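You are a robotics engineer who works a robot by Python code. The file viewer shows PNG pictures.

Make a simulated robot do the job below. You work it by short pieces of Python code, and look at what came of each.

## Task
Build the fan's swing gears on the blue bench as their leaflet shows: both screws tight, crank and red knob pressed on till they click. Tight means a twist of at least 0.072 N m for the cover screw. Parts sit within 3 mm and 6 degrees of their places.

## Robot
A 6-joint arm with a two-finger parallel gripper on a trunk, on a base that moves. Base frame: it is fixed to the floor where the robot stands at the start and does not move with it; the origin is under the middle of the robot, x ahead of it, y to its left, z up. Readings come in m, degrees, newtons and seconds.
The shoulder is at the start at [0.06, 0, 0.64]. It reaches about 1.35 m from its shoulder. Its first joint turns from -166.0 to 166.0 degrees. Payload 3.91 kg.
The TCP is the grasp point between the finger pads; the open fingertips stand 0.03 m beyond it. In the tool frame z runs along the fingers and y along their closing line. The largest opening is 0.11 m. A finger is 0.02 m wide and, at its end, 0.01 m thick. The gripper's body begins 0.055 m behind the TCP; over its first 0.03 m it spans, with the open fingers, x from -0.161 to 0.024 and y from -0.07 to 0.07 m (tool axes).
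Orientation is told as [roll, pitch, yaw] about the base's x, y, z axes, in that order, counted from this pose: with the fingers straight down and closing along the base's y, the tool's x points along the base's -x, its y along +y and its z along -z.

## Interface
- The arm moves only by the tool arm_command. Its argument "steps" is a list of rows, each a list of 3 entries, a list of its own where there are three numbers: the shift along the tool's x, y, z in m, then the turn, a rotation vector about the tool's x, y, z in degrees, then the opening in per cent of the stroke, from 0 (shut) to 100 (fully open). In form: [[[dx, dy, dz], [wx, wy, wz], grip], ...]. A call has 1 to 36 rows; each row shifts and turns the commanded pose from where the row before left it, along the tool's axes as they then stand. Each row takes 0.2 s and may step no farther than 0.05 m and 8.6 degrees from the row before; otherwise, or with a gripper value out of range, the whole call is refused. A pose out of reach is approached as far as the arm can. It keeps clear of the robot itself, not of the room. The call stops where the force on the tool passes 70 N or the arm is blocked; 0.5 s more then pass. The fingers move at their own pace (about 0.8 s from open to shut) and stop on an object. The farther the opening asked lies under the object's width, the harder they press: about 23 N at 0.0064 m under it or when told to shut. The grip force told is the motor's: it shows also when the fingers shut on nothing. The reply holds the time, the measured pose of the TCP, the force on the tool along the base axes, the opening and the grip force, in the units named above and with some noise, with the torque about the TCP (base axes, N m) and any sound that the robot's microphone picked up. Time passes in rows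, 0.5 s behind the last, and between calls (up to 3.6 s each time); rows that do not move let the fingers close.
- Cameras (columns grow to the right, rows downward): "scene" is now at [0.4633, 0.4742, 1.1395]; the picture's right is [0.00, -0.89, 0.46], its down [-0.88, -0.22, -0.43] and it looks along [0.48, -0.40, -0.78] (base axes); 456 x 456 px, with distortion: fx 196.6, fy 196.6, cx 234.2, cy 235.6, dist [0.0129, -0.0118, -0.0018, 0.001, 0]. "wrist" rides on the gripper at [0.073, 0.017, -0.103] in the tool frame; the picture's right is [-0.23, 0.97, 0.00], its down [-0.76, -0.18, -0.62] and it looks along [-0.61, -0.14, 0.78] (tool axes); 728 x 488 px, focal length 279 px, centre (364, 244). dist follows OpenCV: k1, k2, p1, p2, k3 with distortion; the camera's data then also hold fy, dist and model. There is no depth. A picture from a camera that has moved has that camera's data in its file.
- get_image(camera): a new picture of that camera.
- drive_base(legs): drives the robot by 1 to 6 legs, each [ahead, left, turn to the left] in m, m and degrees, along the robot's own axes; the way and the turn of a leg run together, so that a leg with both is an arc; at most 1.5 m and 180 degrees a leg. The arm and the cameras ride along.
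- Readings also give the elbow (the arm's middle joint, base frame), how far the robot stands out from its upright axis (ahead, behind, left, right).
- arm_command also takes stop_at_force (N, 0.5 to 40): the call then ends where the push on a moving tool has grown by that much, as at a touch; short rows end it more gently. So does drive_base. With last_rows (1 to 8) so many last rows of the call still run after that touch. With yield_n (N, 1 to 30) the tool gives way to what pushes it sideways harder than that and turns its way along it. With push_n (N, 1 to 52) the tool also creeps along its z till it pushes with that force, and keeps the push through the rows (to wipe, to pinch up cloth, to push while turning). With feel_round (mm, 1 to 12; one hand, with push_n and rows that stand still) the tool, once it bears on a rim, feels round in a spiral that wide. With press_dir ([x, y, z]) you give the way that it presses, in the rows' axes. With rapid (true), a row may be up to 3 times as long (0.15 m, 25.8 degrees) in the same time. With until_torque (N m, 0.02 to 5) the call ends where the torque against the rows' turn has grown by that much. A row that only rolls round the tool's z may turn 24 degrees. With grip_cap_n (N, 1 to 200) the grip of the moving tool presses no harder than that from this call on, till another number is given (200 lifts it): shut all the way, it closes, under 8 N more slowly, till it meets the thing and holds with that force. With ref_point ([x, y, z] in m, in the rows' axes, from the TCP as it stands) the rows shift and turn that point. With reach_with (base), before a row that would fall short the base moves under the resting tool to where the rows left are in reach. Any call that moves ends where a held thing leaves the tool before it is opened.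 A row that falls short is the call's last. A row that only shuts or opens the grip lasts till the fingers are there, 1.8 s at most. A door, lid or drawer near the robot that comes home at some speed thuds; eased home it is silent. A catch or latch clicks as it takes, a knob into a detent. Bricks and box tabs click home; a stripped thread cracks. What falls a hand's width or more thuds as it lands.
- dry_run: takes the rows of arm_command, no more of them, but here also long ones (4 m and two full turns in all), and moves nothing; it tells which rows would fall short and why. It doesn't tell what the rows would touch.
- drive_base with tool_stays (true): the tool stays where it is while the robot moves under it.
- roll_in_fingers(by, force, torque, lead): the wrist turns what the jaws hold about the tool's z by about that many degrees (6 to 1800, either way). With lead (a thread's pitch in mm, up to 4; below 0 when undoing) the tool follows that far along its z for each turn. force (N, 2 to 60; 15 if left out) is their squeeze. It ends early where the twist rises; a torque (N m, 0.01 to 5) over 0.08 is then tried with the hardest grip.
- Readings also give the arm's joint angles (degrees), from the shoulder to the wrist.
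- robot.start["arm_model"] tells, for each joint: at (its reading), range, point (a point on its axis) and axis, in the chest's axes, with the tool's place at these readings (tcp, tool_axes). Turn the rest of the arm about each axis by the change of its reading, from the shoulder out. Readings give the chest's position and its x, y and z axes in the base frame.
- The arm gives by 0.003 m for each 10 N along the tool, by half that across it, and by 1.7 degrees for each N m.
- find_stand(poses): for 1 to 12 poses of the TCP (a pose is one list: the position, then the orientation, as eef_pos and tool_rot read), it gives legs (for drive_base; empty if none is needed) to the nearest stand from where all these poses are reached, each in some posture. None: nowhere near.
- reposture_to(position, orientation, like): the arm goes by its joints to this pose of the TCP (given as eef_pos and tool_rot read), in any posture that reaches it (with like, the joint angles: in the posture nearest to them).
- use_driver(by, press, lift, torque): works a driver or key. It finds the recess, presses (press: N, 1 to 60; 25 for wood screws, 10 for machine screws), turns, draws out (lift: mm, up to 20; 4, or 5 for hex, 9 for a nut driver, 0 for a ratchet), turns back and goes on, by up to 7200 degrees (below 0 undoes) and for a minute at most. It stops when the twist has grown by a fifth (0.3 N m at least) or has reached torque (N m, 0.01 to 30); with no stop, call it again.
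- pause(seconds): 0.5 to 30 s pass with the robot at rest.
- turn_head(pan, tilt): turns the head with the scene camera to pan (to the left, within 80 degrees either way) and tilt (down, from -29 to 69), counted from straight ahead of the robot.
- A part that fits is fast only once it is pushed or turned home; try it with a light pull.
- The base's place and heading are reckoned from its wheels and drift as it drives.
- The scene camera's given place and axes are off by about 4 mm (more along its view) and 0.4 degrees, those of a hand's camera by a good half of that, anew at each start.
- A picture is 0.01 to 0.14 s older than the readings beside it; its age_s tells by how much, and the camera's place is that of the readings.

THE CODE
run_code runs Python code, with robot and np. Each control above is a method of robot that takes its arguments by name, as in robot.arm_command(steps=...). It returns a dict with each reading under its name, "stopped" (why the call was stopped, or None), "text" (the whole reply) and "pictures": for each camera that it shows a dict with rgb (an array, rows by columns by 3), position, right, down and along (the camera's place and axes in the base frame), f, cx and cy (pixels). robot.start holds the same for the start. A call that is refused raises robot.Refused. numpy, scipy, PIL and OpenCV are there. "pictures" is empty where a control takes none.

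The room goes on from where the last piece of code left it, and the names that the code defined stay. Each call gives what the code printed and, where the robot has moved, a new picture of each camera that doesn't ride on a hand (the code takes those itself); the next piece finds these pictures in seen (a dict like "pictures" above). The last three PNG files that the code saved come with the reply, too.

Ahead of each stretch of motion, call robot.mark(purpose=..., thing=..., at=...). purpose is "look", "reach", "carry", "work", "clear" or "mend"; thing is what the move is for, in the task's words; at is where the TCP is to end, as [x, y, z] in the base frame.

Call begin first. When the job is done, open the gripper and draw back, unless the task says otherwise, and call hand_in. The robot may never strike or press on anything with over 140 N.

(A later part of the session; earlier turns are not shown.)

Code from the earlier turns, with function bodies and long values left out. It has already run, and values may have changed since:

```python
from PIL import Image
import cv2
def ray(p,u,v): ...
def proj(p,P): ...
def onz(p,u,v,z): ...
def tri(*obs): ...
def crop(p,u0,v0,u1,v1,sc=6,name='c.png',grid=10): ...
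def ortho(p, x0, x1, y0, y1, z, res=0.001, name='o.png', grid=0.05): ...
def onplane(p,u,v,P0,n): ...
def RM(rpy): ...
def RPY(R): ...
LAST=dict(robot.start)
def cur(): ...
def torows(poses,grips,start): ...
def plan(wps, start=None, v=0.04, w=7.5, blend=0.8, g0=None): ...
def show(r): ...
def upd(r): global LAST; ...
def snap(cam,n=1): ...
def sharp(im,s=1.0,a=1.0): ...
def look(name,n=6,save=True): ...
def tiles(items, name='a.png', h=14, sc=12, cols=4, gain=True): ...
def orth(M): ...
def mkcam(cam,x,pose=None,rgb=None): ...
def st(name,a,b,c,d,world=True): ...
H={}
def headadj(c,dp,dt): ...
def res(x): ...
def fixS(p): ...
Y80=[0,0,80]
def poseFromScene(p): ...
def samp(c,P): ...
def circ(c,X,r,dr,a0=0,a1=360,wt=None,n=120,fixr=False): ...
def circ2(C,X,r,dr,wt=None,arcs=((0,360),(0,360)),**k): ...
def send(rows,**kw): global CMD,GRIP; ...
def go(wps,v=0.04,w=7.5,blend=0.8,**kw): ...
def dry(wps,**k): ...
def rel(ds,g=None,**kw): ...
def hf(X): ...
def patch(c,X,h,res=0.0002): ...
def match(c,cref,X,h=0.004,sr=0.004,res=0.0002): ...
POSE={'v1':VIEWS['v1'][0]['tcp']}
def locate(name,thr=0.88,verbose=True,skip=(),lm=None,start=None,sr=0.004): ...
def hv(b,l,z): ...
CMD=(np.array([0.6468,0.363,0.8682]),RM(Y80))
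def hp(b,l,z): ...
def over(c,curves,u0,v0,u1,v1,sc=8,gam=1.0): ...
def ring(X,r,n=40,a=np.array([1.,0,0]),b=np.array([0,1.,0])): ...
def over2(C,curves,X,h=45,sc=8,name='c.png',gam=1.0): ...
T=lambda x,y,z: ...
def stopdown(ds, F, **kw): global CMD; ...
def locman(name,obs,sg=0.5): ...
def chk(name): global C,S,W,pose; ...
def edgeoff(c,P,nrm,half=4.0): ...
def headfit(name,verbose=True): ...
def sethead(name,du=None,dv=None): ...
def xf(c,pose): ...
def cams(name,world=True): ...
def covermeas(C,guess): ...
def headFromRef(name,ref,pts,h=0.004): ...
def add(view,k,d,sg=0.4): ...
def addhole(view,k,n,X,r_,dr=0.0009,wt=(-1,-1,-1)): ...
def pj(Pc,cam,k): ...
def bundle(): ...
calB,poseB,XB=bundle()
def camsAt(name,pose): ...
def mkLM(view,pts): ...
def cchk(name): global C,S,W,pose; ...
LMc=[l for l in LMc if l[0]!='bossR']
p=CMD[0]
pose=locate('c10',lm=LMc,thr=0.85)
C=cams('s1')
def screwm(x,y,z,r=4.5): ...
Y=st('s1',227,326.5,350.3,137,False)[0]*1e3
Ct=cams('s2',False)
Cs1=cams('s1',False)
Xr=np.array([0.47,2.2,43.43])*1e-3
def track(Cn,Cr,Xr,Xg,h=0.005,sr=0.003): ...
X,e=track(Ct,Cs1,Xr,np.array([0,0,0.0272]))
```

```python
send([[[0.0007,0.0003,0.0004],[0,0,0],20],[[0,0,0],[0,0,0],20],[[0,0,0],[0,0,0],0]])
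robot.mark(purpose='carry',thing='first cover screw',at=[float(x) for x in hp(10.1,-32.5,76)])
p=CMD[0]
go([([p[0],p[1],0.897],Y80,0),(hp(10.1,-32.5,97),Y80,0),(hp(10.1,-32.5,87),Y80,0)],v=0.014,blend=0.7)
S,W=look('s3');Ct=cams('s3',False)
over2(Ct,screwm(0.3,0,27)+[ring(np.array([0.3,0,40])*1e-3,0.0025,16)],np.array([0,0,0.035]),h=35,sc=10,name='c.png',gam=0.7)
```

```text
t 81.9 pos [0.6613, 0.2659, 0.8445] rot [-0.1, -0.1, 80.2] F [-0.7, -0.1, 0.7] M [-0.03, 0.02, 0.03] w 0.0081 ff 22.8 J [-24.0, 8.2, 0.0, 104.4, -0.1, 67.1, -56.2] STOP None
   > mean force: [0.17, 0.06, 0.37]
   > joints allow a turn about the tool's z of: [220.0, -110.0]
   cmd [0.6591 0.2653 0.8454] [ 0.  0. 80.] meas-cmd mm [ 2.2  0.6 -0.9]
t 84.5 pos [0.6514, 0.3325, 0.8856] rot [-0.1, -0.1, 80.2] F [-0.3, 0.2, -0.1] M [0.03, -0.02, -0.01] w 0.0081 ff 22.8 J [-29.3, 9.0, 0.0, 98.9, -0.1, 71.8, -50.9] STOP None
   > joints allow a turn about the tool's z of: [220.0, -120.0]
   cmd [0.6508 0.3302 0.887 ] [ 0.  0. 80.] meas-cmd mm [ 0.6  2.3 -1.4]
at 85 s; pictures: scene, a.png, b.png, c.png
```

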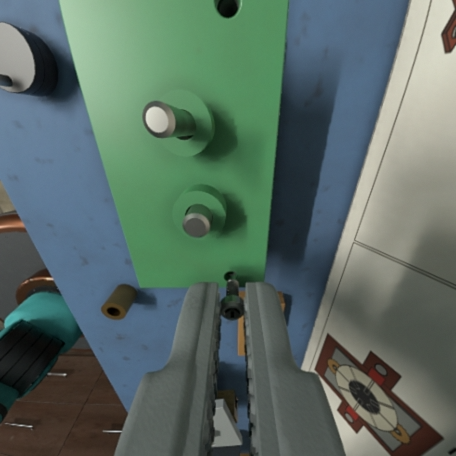

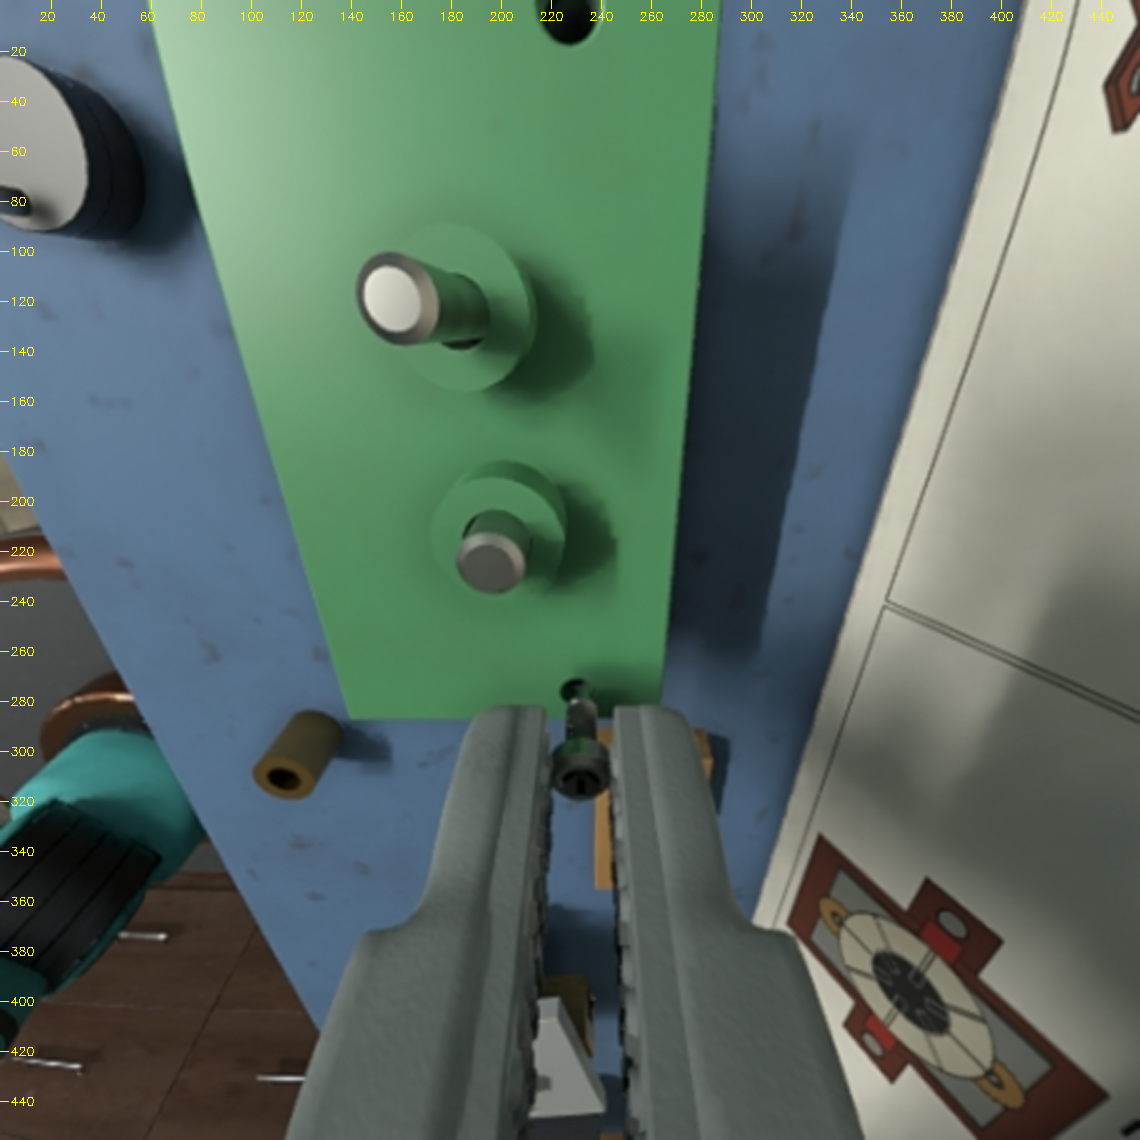

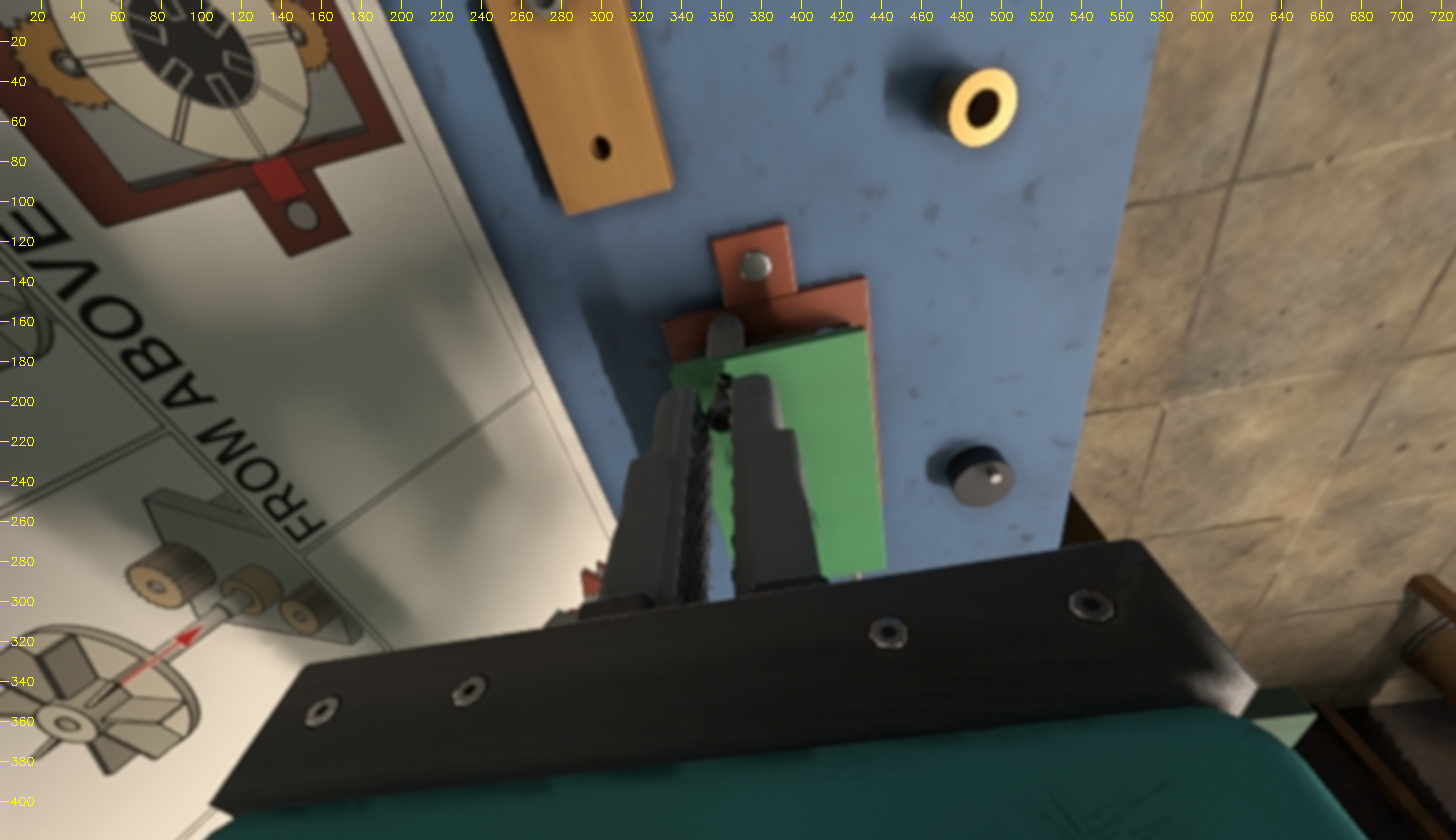

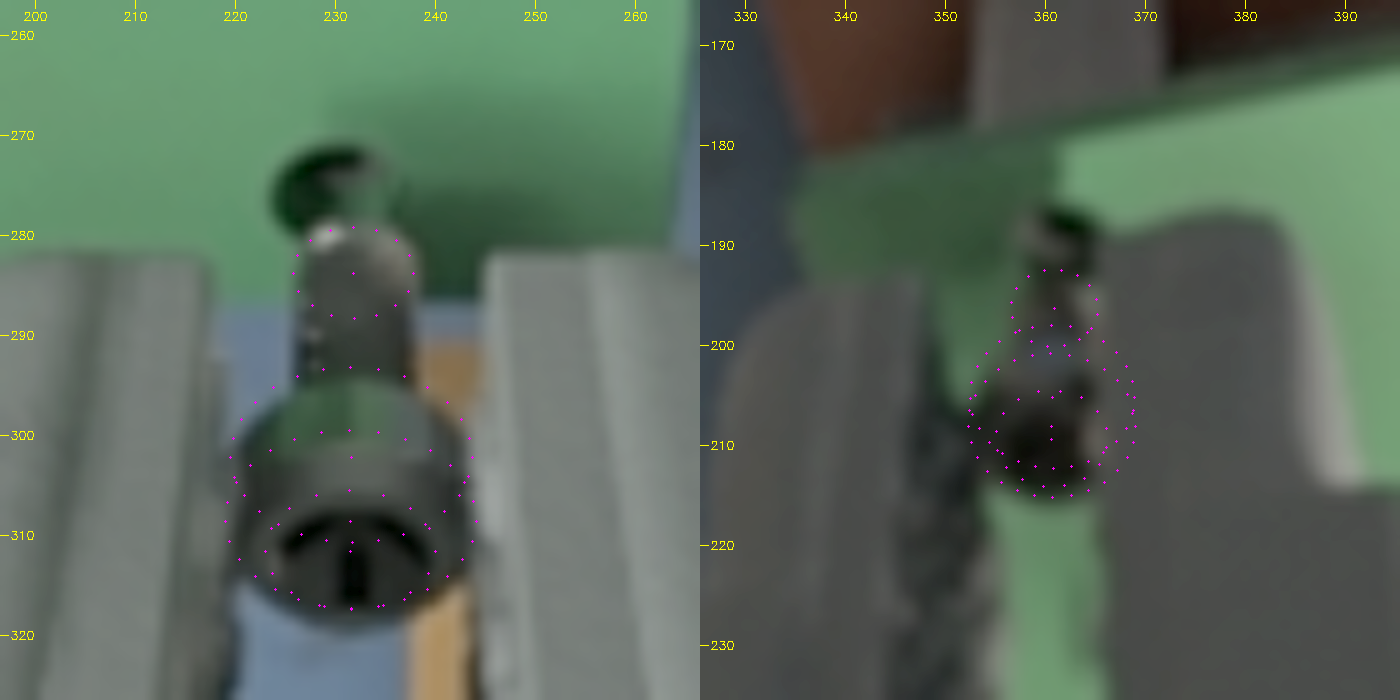

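```python
C10=camsAt('c10',POSE['c10'])
for n in('cRB','cRF','cLF','cLB'): H[n]=POSE['c9'][0]+POSE['c9'][1]@XB['T:'+n]
pose=locman('s3',[('tRB',1,353.7,118.7),('tRF',1,393,110),('boltR',1,377,132.3),('pRF',1,432.7,137),('pRB',1,330,161),('bush',1,490.8,53),('pin',1,497.5,238.5),('bush',0,112.7,310.3),('cRF',0,139.3,286.7),('cRF',1,432,164),('cLF',1,443,283)])
C=camsAt('s3',pose)
print('hole stereo',st('s3',230,276,361.6,190.5,False)[0]*1e3,'boss in tool',pose[1].T@(H['bossR']-pose[0])*1e3,'cover hole in tool',pose[1].T@(H['csR']-pose[0])*1e3)
print('shaft tops',hf(onz(C[0],156,119,0.8673)),hf(onz(C[0],195.6,226.3,0.8575)))
over2(C,[ring(hp(10.2,-32.4,40.7),0.003,20),ring(hp(10.1,-32.55,36),0.0025,12)],T(0,0,42),h=22,sc=16,name='c.png',gam=0.6)
```

```text
[1.5 0.4 0.5 0.5 1.5 0.3 0.4 0.8 0.5 0.9 0.8] [ 0.69 -1.45  1.25  0.04  0.24 -0.01]
  tcp [ 11.23 -31.49  86.85] [ 0.14 -0.1  80.19]
hole stereo [ 0.9099  0.6935 45.7454] boss in tool [ 1.1565  0.9834 50.9032] cover hole in tool [ 0.8682  0.8906 45.9222]
shaft tops [-2.7039 26.5694 67.3   ] [ 0.6267 -0.1733 57.5   ]
at 85 s; pictures: c.png
```

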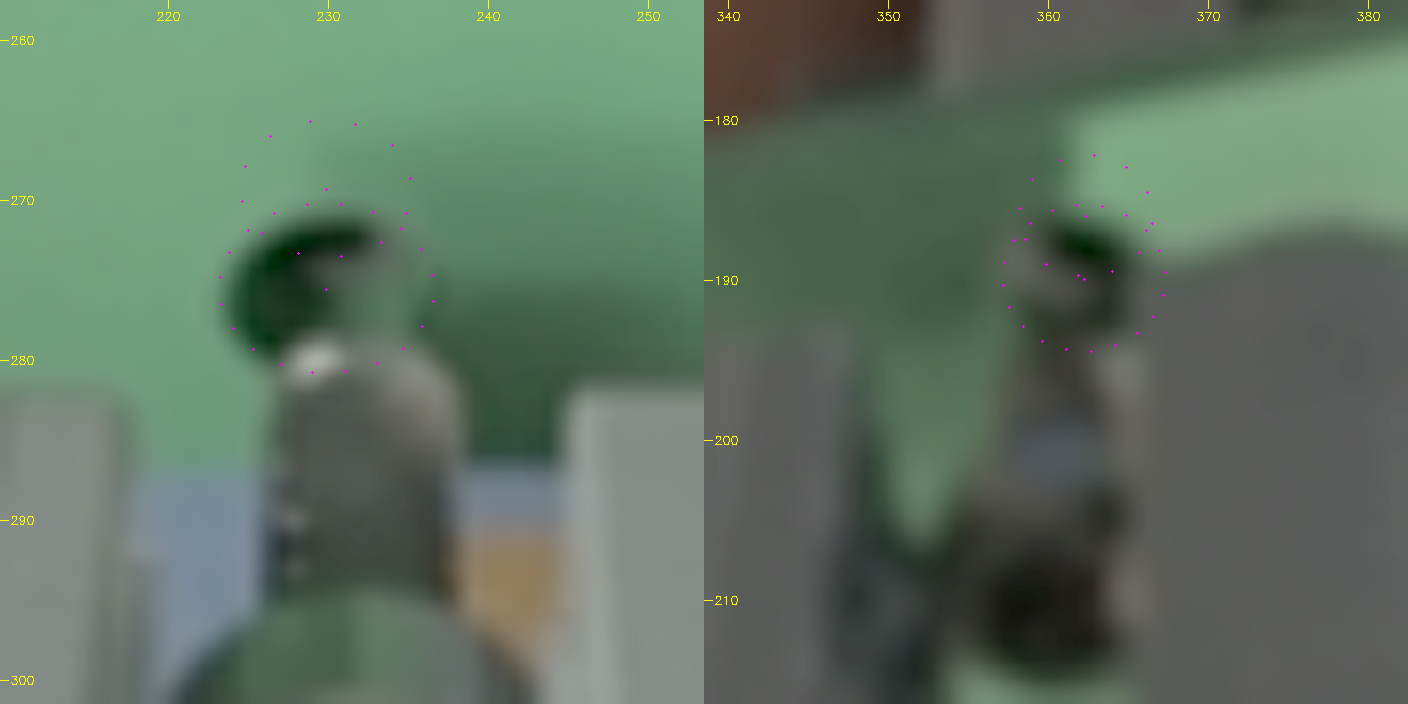

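```python
LMs=mkLM('s3',[('tRB',1,353.7,118.7),('tRF',1,393,110),('boltR',1,377,132.3),('pRF',1,432.7,137),('pRB',1,330,161),('bush',1,490.8,53),('pin',1,497.5,238.5),('bush',0,112.7,310.3),('cRF',0,139.3,286.7),('cRF',1,432,164),('ytop',0,156,119,0.8673),('wtop',0,195.6,226.3,0.8575),('blkh',1,300,73,0.811),('blkc',1,283,107.5,0.811)])
stopdown([hv(-0.5,-0.3,-2)]+[hv(0,0,-1.5)]*8,3)
def schk(name,lm=None,h=35):
    global S,W,pose,C,Ct
    S,W=look(name,save=False);pose=locate(name,lm=lm or LMs,thr=0.8);C=camsAt(name,pose);Ct=cams(name,False)
    print('head',hf(T(0.6,0,26.3)).round(2),'tips z',hf(T(0,0,30))[2].round(2))
    over2(Ct,screwm(0.6,0,26.3),np.array([0,0,0.033]),h=h,sc=10,name='c.png',gam=0.7)
schk('s4')
```

```text
t 87.1 pos [0.6503, 0.3312, 0.8735] rot [-0.2, -0.1, 80.2] F [1.0, -1.0, -0.9] M [-0.03, -0.05, 0.0] w 0.0081 ff 23.1 J [-29.3, 9.2, 0.0, 99.9, -0.1, 70.5, -50.8] STOP stopped in row 9: the force on the tool changed by as much as was asked; the commanded pose now lies on the row's line, as far along as the tool got
   > joints allow a turn about the tool's z of: [220.0, -120.0]
   > stopped in row 9: the force on the tool changed by as much as was asked; the commanded pose now lies on the row's line, as far along as the tool got
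   cmd [0.6503 0.33   0.873 ] [ 0.  0. 80.] meas-cmd mm [0.  1.2 0.5]
s4 n [3, 10] med px 0.18 bad [] corr [ 0.73 -0.77  0.09  0.06  0.33 -0.03]
  tcp in housing frame [ 10.29 -32.28  73.59] rpy [ 0.13 -0.11 80.17]
head [ 10.23 -32.83  47.28] tips z 43.59
at 87 s; pictures: scene, c.png
```

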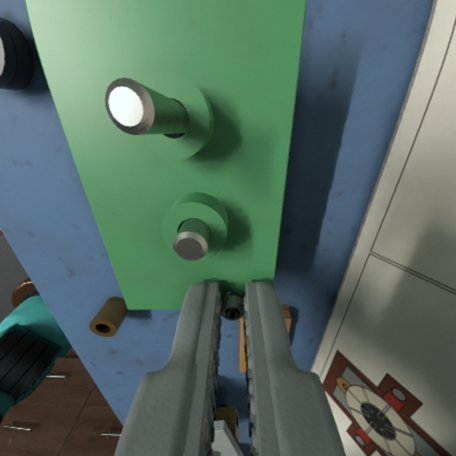

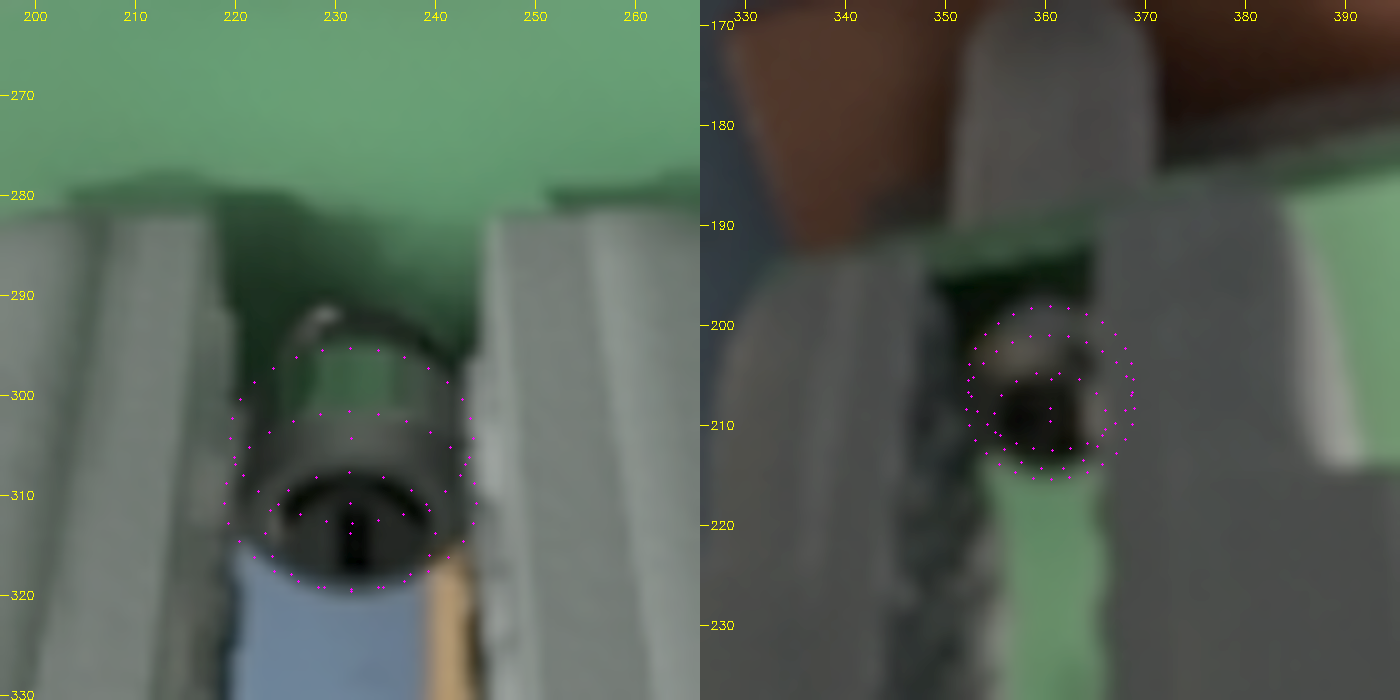

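```python
robot.mark(purpose='work',thing='first cover screw',at=[float(x) for x in hp(10.1,-32.5,71.5)])
r=upd(robot.roll_in_fingers(by=360,force=15,torque=0.1,lead=0.8))
CMD=cur();GRIP=LAST['width']/0.0011
S,W=look('s5');Ct=cams('s5',False)
over2(Ct,screwm(0,0,26.3),np.array([0,0,0.03]),h=30,sc=12,name='c.png',gam=0.7)
```

```text
t 99.6 pos [0.6522, 0.3288, 0.8741] rot [0.2, -0.1, -100.1] F [0.8, 0.3, -0.2] M [0.0, 0.0, 0.03] w 0.015 ff 0.0 J [-29.2, 9.3, 0.0, 99.9, -0.3, 70.5, 129.4] STOP None
   > mean force: [-0.54, 0.38, -1.08]
   > fingers rolled: 360.0
   > strokes: 3
at 100 s; pictures: scene, a.png, b.png, c.png
```

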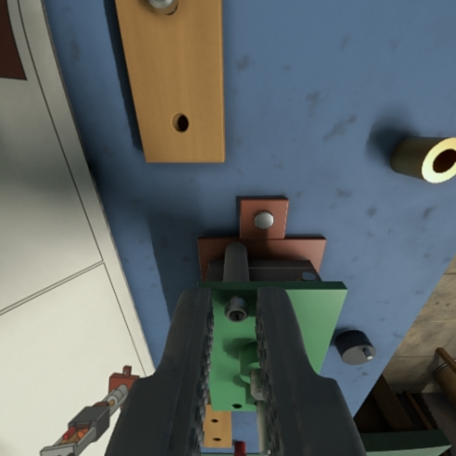

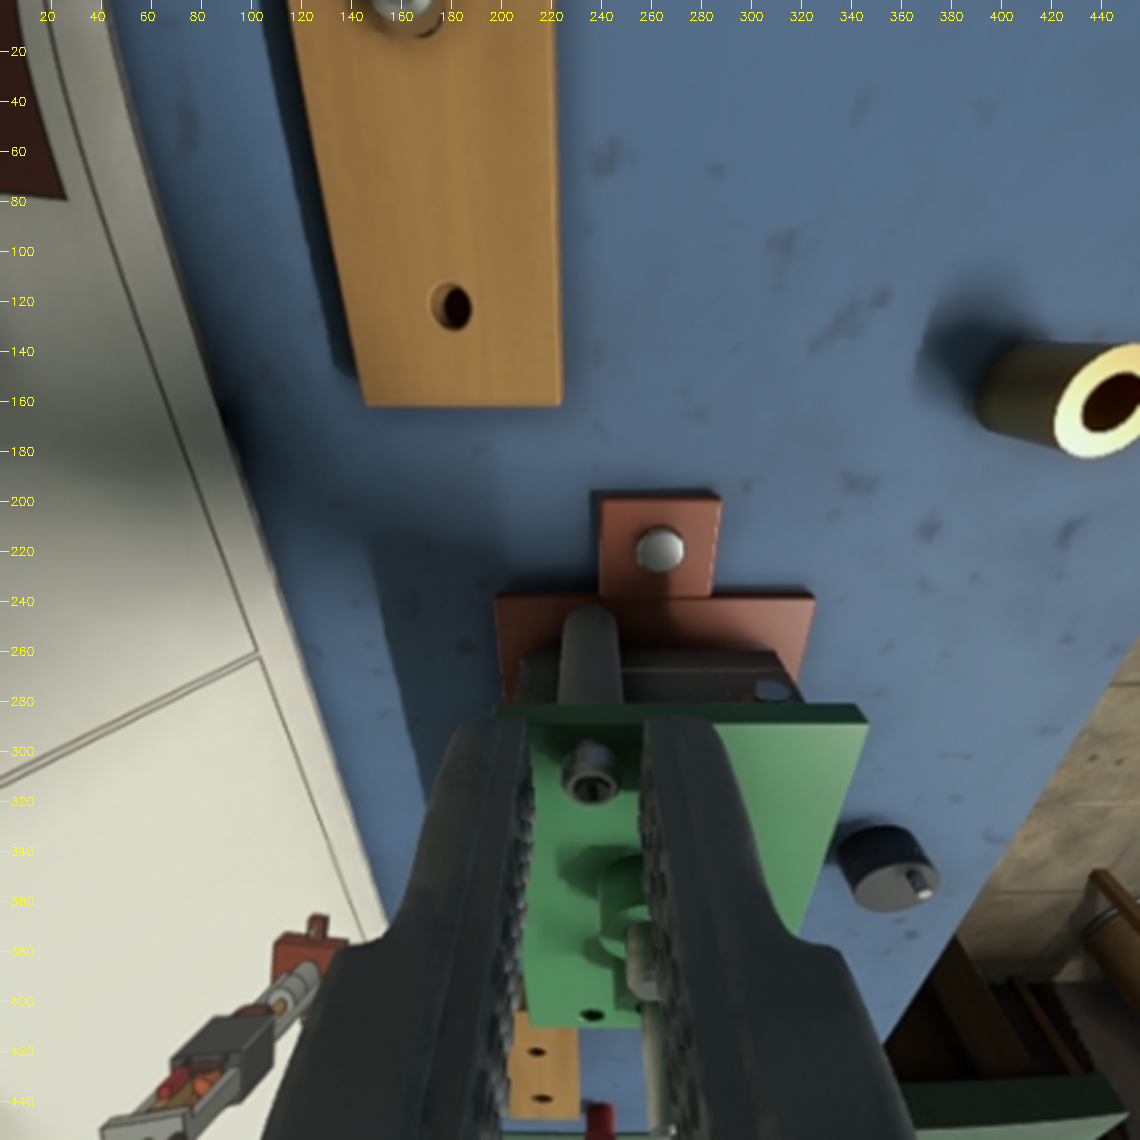

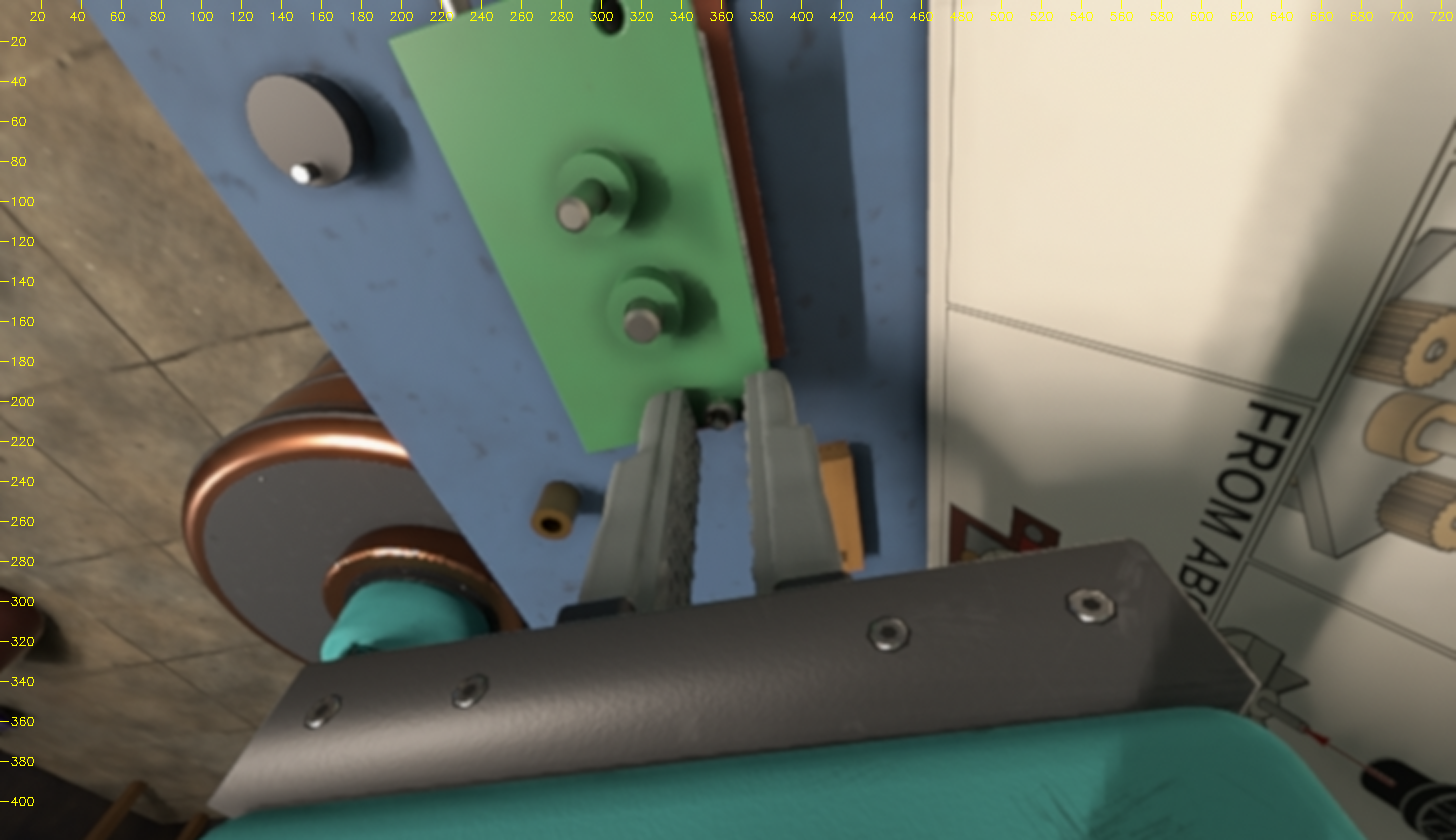

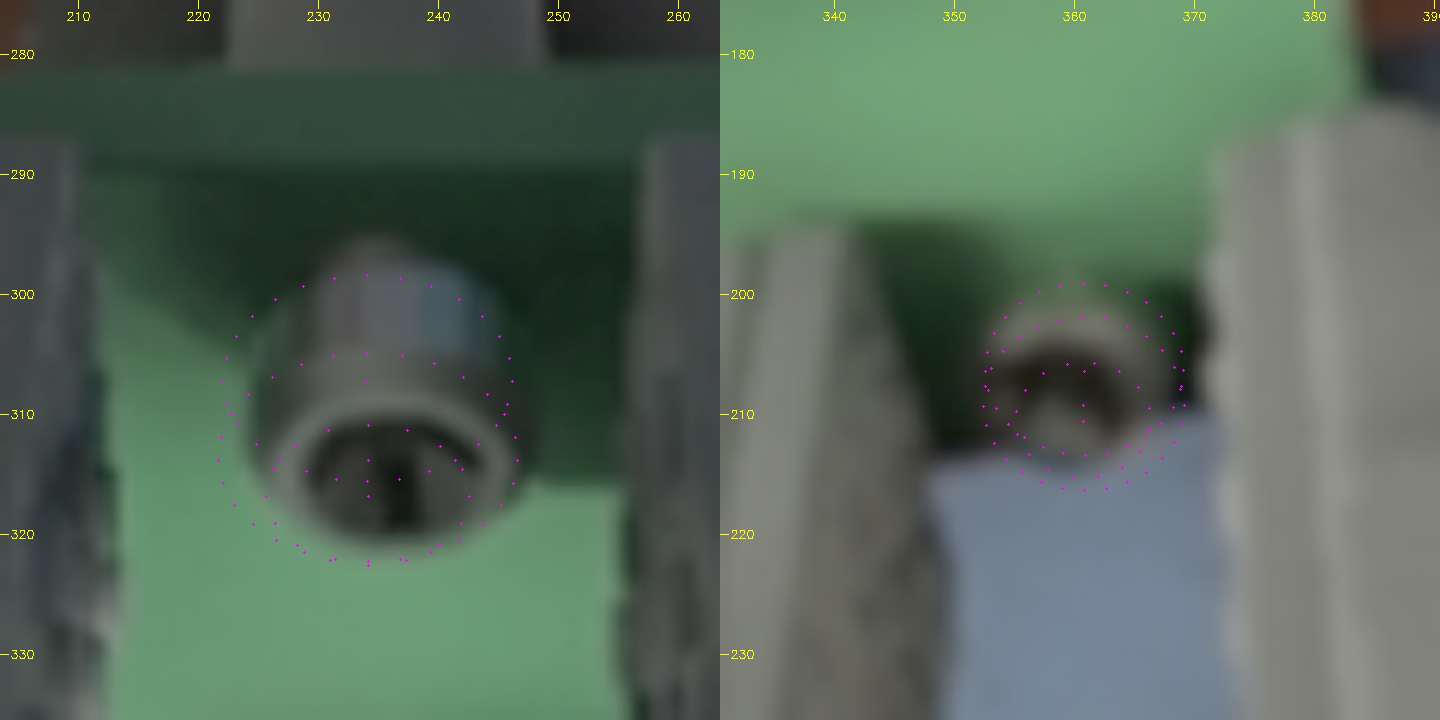

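```python
pose=locate('s5',lm=LMc,thr=0.8)
pose=locman('s5',[('tRB',0,239.5,199),('tRF',0,288,199.3),('boltR',0,263.3,219.3),('pRB',0,197,238.5),('pRF',0,326,239),('pin',0,369.3,356.5),('bush',0,446.5,160),('pin',1,149.5,86.3),('bush',1,275,261.3)])
C=camsAt('s5',pose)
hd=tri((C[0],235.8,313),(C[1],359.5,208.2));print('head',hf(hd[0]),hd[1],pose[1].T@(hd[0]-pose[0])*1e3)
X=tri((C[0],347.3,289.5),(C[1],292.5,226));print('cRF',hf(X[0]),X[1],'was',hf(H['cRF']))
print('cLF',hf(onz(C[1],193.5,20,0.8405)),'was',hf(H['cLF']))
print('sL',hf(onz(C[0],236.3,405.3,0.8407)),hf(onz(C[1],305,8,0.8407)))
print('tops',hf(onz(C[1],286,106.5,0.8673)),hf(onz(C[1],320.7,162.3,0.8575)))
```

```text
s5 n [4, 2] med px 0.4 bad [] corr [-0.85  1.02 -0.79 -0.01 -0.01  0.09]
  tcp in housing frame [ 10.72 -32.82  73.31] rpy [   0.21   -0.11 -100.01]
[0.3 1.4 0.3 1.3 0.7 0.3 1.3 0.1 1.3] [-0.83  0.15 -1.2   0.41  0.08 -0.08]
  tcp [ 10.89 -33.68  72.9 ] [   0.05    0.29 -100.18]
head [ 10.2959 -33.1316  45.87  ] [0.02, 0.02] [ 0.4061 -0.6138 27.0284]
cRF [-31.6815 -39.0024  40.2601] [0.23, 0.23] was [-31.5008 -38.9951  40.8324]
cLF [-32.0625  58.2282  40.5   ] was [-31.8614  59.2316  40.6748]
sL [10.0376 51.7388 40.7   ] [10.328  51.7402 40.7   ]
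tops [-1.8573 26.0293 67.3   ] [ 1.0963  0.1146 57.5   ]
at 100 s; pictures: none, as the robot has not moved
```

```python
r=upd(robot.roll_in_fingers(by=1500,force=15,torque=0.1,lead=0.6))
CMD=cur();GRIP=LAST['width']/0.0011
S,W=look('s6');Ct=cams('s6',False)
over2(Ct,screwm(0,0,27.5),np.array([0,0,0.03]),h=30,sc=12,name='c.png',gam=0.7)
```

```text
t 156.9 pos [0.6517, 0.3301, 0.8737] rot [0.3, 0.1, -49.9] F [0.1, -0.3, 0.0] M [0.01, 0.0, -0.02] w 0.0157 ff 0.1 J [-29.2, 9.2, 0.0, 100.0, 0.1, 70.3, 79.1] STOP None
   > mean force: [-0.66, -0.13, -0.84]
   > fingers rolled: 1269.0
   > strokes: 9
at 157 s; pictures: scene, a.png, b.png, c.png
```

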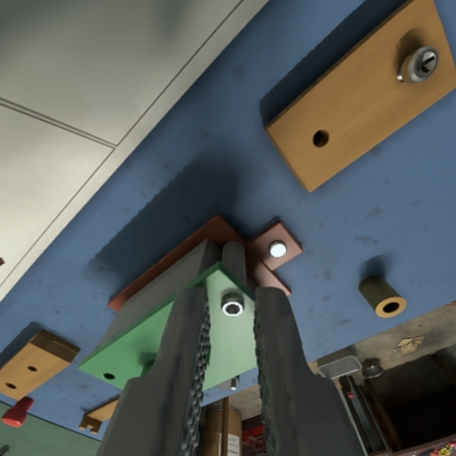

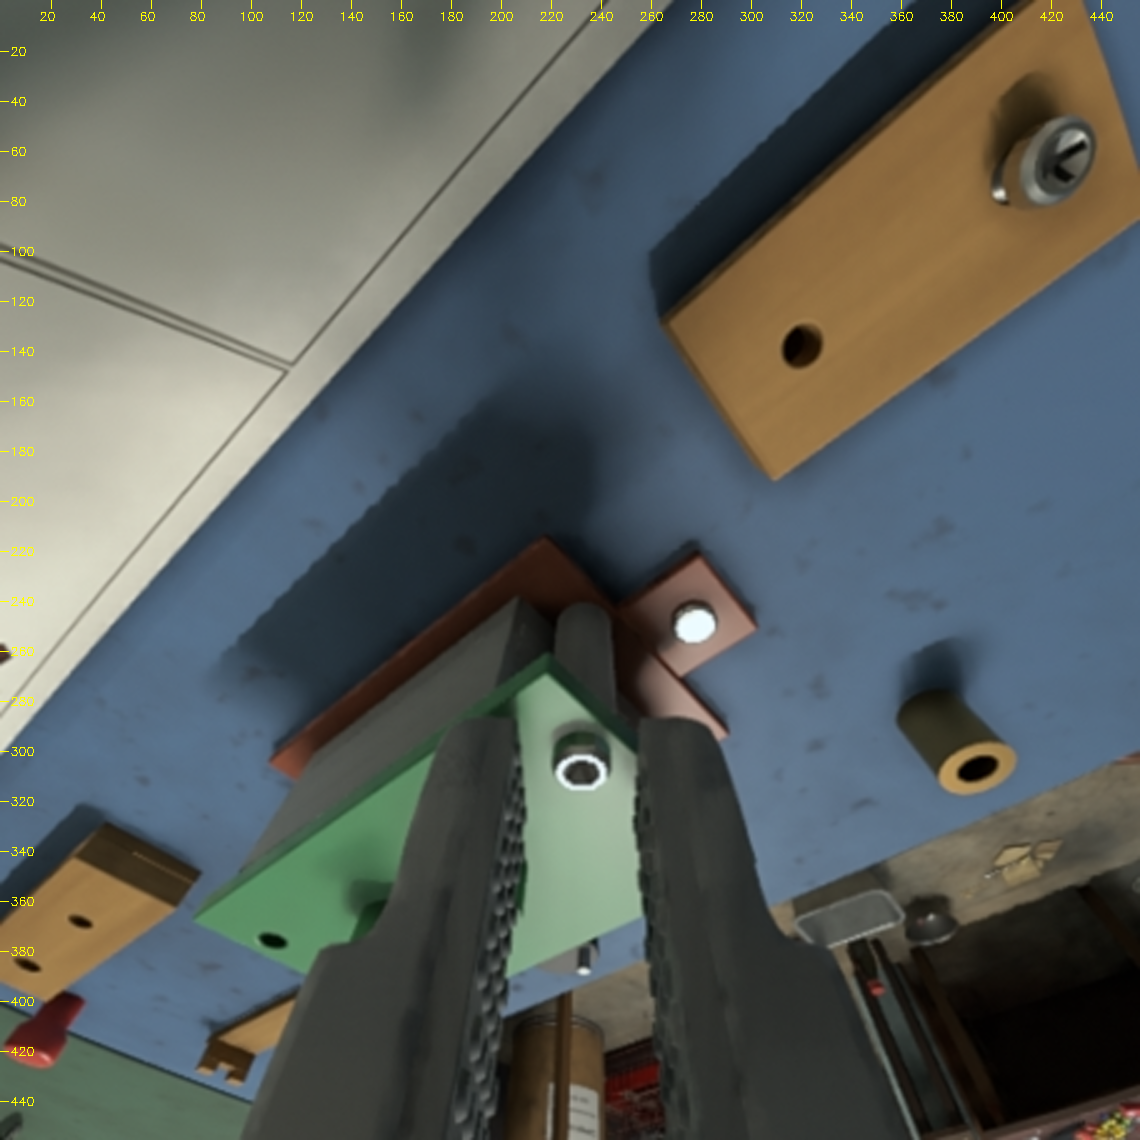

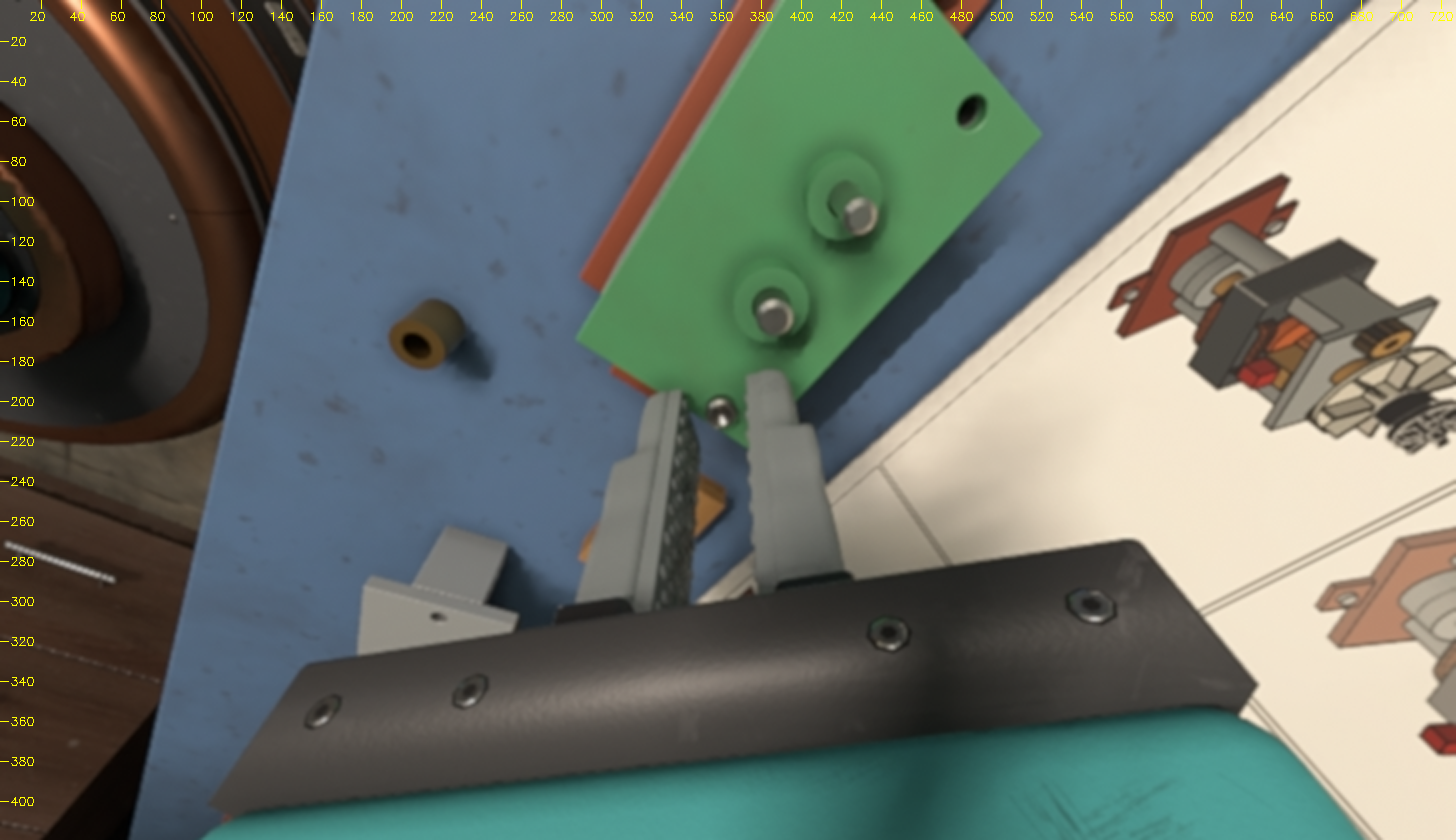

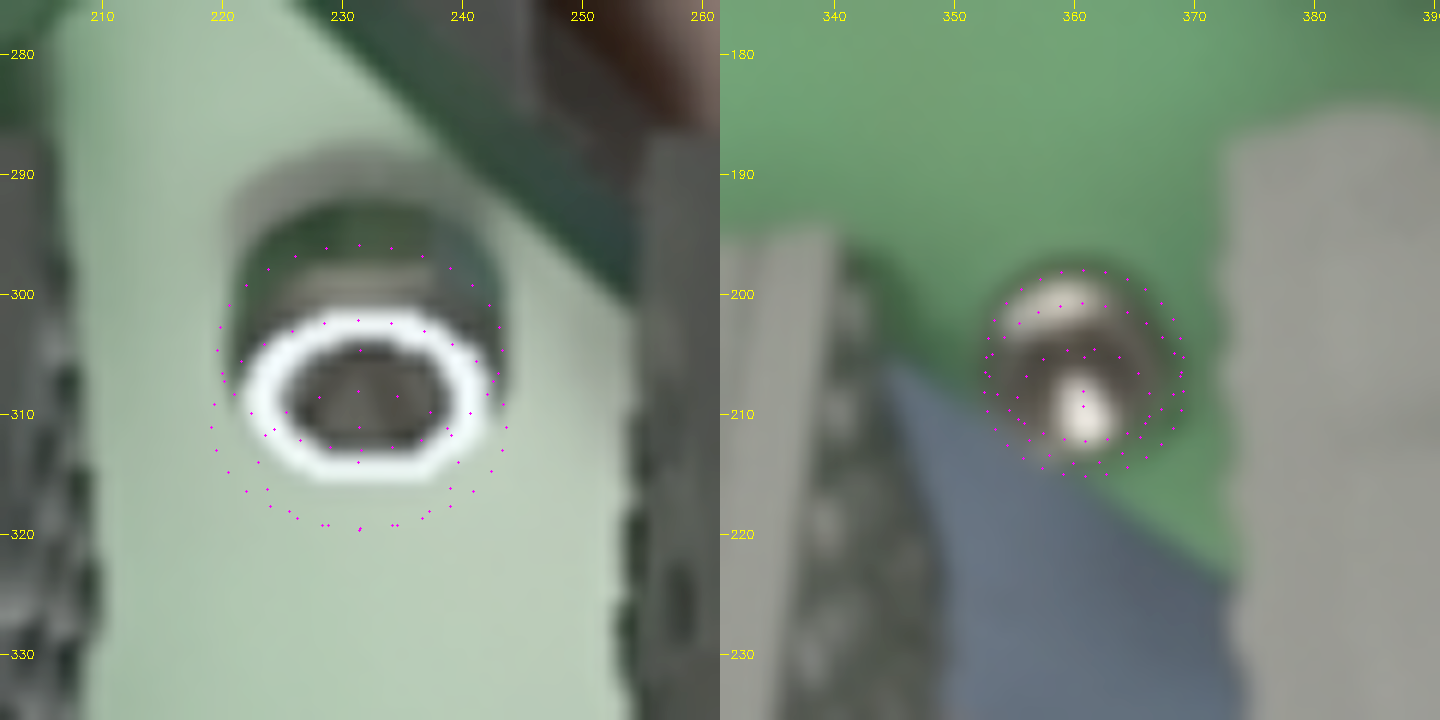

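```python
print(r['text']);print([k for k in r])
pose=locman('s6',[('tRB',0,279,221.5),('tRF',0,302.5,250),('boltR',0,277.5,248),('pRB',0,217.5,214.5),('pRF',0,291,293),('pLB',0,107,305),('pin',0,232.7,387),('bush',0,390,306.3),('bush',1,208.3,170.5),('pRF',1,289,138.5)])
C=camsAt('s6',pose)
hd=tri((C[0],232.2,307.2),(C[1],360.5,206.6));print('head',hf(hd[0]),hd[1],pose[1].T@(hd[0]-pose[0])*1e3)
X=tri((C[0],76,367.5),(C[1],521,65.5));print('cLB',hf(X[0]),X[1],'was',hf(H['cLB']))
X=tri((C[0],218.3,268),(C[1],376,224.8));print('cRB',hf(X[0]),X[1],'was',hf(H['cRB']),pose[1].T@(X[0]-pose[0])*1e3)
o=circ2(C,hp(10.1,52.4,40.6),0.003,0.001,wt=(-1,-1,-1));print('sL',hf(o[0]),o[1:])
print('cRF',hf(onz(C[1],287,169,0.8405)),'was',hf(H['cRF']))
Xh=pose[1].T@(hd[0]-pose[0])*1e3
over2(Ct,screwm(*Xh),np.array([0,0,0.03]),h=18,sc=20,name='c.png',gam=0.7)
Image.fromarray(over(C[0],[],385,20,445,95,14,0.8)).save('a.png')
```

```text
time_s: 156.9
eef_pos: [0.6517, 0.3301, 0.8737]
tool_rot: [0.3, 0.1, -49.9]
force: [0.1, -0.3, 0.0]
mean force: [-0.66, -0.13, -0.84]
moment: [0.01, 0.0, -0.02]
width: 0.0157
finger_force: 0.1
joint angles: [-29.2, 9.2, 0.0, 100.0, 0.1, 70.3, 79.1]
elbow: [0.1841, 0.0681, 1.217]
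robot x, y, heading: [-0.0004, 0.0016, -0.1]
stands out: [0.748, 0.305, 0.423, 0.305]
chest position: [0.0631, 0.0007, 0.64]
chest axes: [[1.0, 0.0, -0.0034], [-0.0001, 1.0, -0.0014], [0.0034, 0.0014, 1.0]]
head pan, tilt: [0.0, 28.0]
fingers rolled: 1269.0
strokes: 9
['stopped', 'text', 'time_s', 'eef_pos', 'tool_rot', 'force', 'mean force', 'moment', 'width', 'finger_force', 'joint angles', 'elbow', 'robot x, y, heading', 'stands out', 'chest position', 'chest axes', 'head pan, tilt', 'fingers rolled', 'strokes', 'pictures']
[0.7 1.2 0.7 1.5 0.4 0.7 0.8 0.5 0.9 2.3] [ 0.3  -0.4  -0.35  0.04  0.57 -0.13]
  tcp [ 11.37 -32.83  73.35] [ -0.11   0.5  -50.04]
head [ 11.0258 -32.9234  44.0745] [0.02, 0.02] [-0.049  -0.2371 29.2771]
cLB [25.5629 58.9326 40.2026] [0.1, 0.1] was [25.2666 59.6112 40.4052]
cRB [ 26.4302 -39.1505  40.7526] [0.36, 0.36] was [ 25.4758 -38.8147  40.8769] [-15.8774   4.9104  32.4506]
sL [10.8293 52.1831 40.5904] ([0.09, 0.09], [np.float64(2.8), np.float64(2.87)], [120, 120])
cRF [-30.9889 -39.4879  40.5   ] was [-31.5008 -38.9951  40.8324]
at 157 s; pictures: c.png, a.png
```

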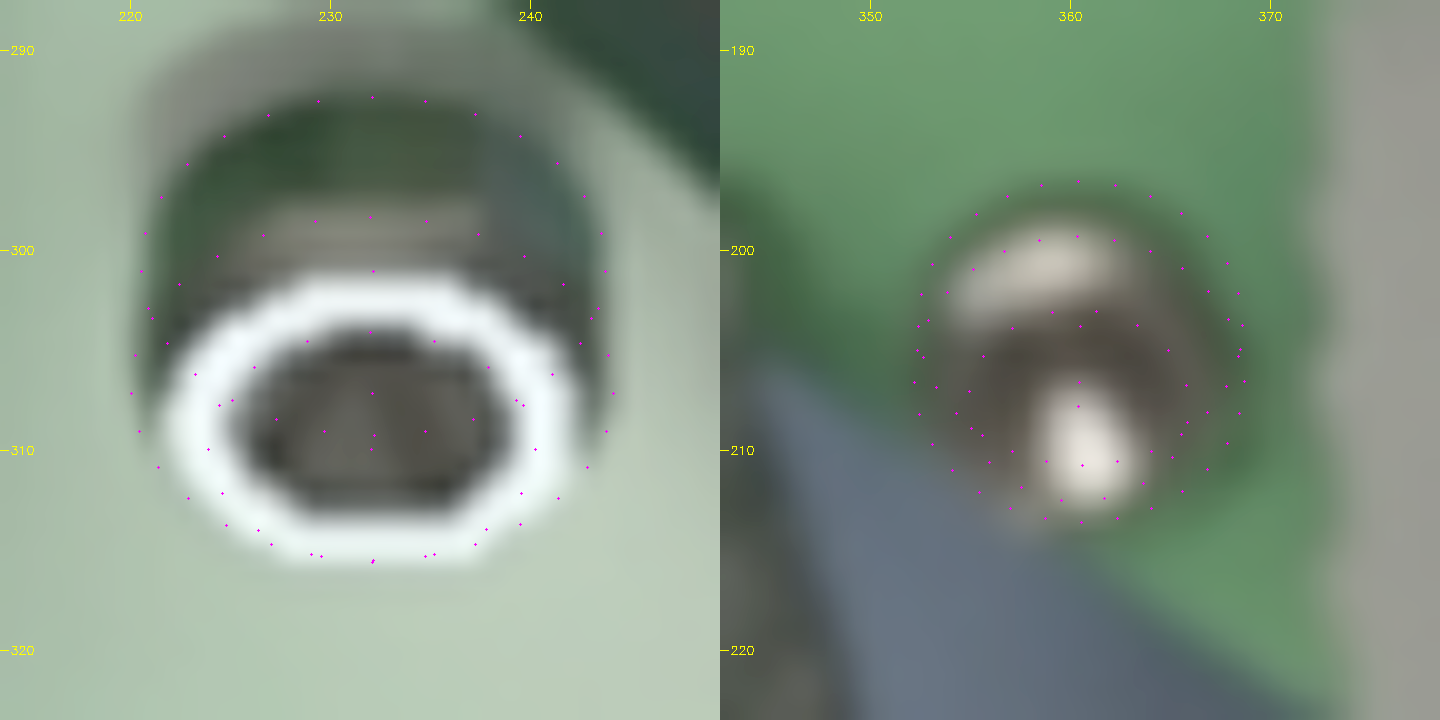

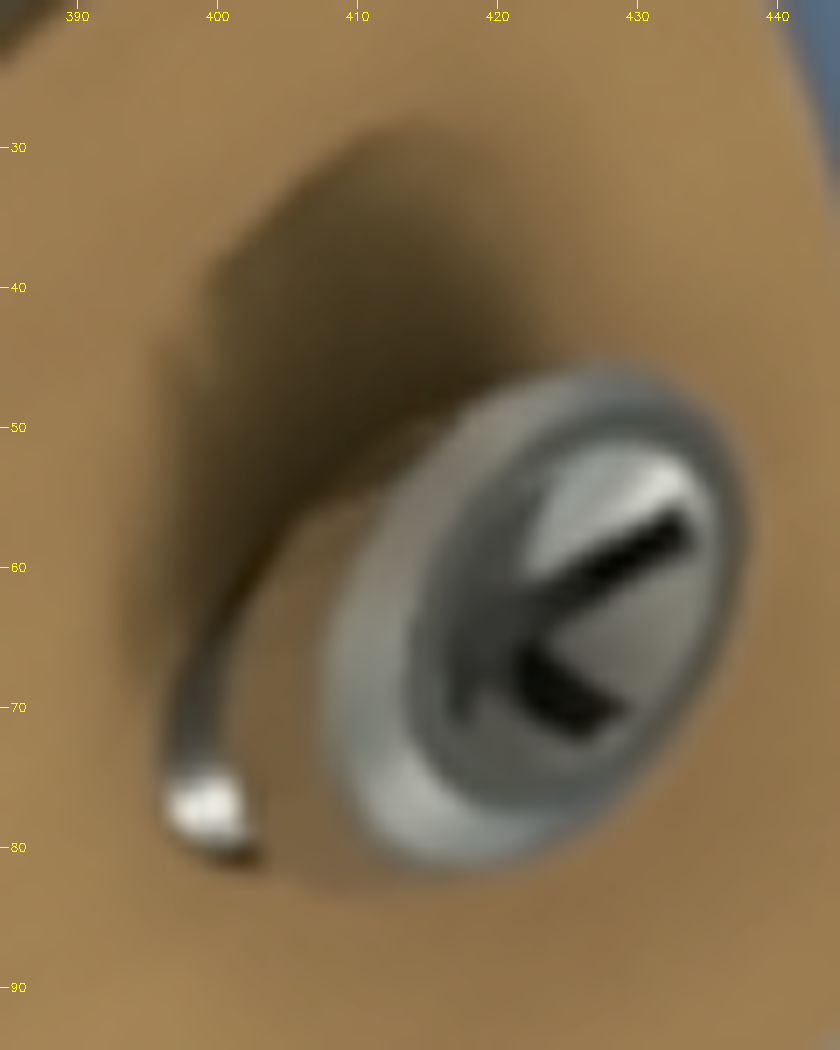

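```python
send([[[0,-0.0002,0.002],[0,0,0],GRIP],[[0,0,0],[0,0,0],GRIP],[[0,0,0],[0,0,0],0]],grip_cap_n=200)
look('s7',save=False)
send([[[0,0,0],[0,0,10],0]]*8,until_torque=0.11)
look('s8',save=False)
def heads(names,name='c.png',z=27.5):
    ims=[]
    for n in names:
        Ct=cams(n,False);col=[]
        for c in Ct:
            u,v=np.round(proj(c,np.array([0,0,0.029]))).astype(int);im=crop(c,u-20,v-20,u+20,v+20,12,None,10).astype('f4')
            im=np.clip(im/np.percentile(im,97),0,1)**0.6*255;col.append(im.astype('u1'))
        ims.append(np.vstack(col))
    Image.fromarray(np.hstack(ims)).save(name)
heads(['s6','s7','s8'])
```

```text
t 157.9 pos [0.6518, 0.3298, 0.871] rot [0.3, 0.0, -49.9] F [0.6, 0.0, 1.6] M [0.01, -0.01, 0.03] w 0.0082 ff 23.3 J [-29.2, 9.2, 0.0, 100.2, 0.1, 70.1, 79.1] STOP None
   > mean force: [0.49, -0.11, 1.19]
   > joints allow a turn about the tool's z of: [90.0, -250.0]
   cmd [0.6516 0.33   0.8717] [  0.3   0.1 -49.9] meas-cmd mm [ 0.2 -0.2 -0.7]
t 160.8 pos [0.6518, 0.3298, 0.871] rot [0.0, 0.4, -113.1] F [-1.6, 1.4, 1.8] M [0.02, 0.06, -0.04] w 0.0082 ff 22.9 J [-29.2, 9.3, 0.0, 100.2, 0.2, 70.1, 142.2] STOP stopped in row 8: the torque grew by the amount asked; the commanded pose is now the measured one
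   > joints allow a turn about the tool's z of: [30.0, -310.0]
   > stopped in row 8: the torque grew by the amount asked; the commanded pose is now the measured one
   cmd [0.6516 0.33   0.8717] [  -0.05    0.31 -129.9 ] meas-cmd mm [ 0.2 -0.2 -0.7]
at 161 s; pictures: scene, c.png
```

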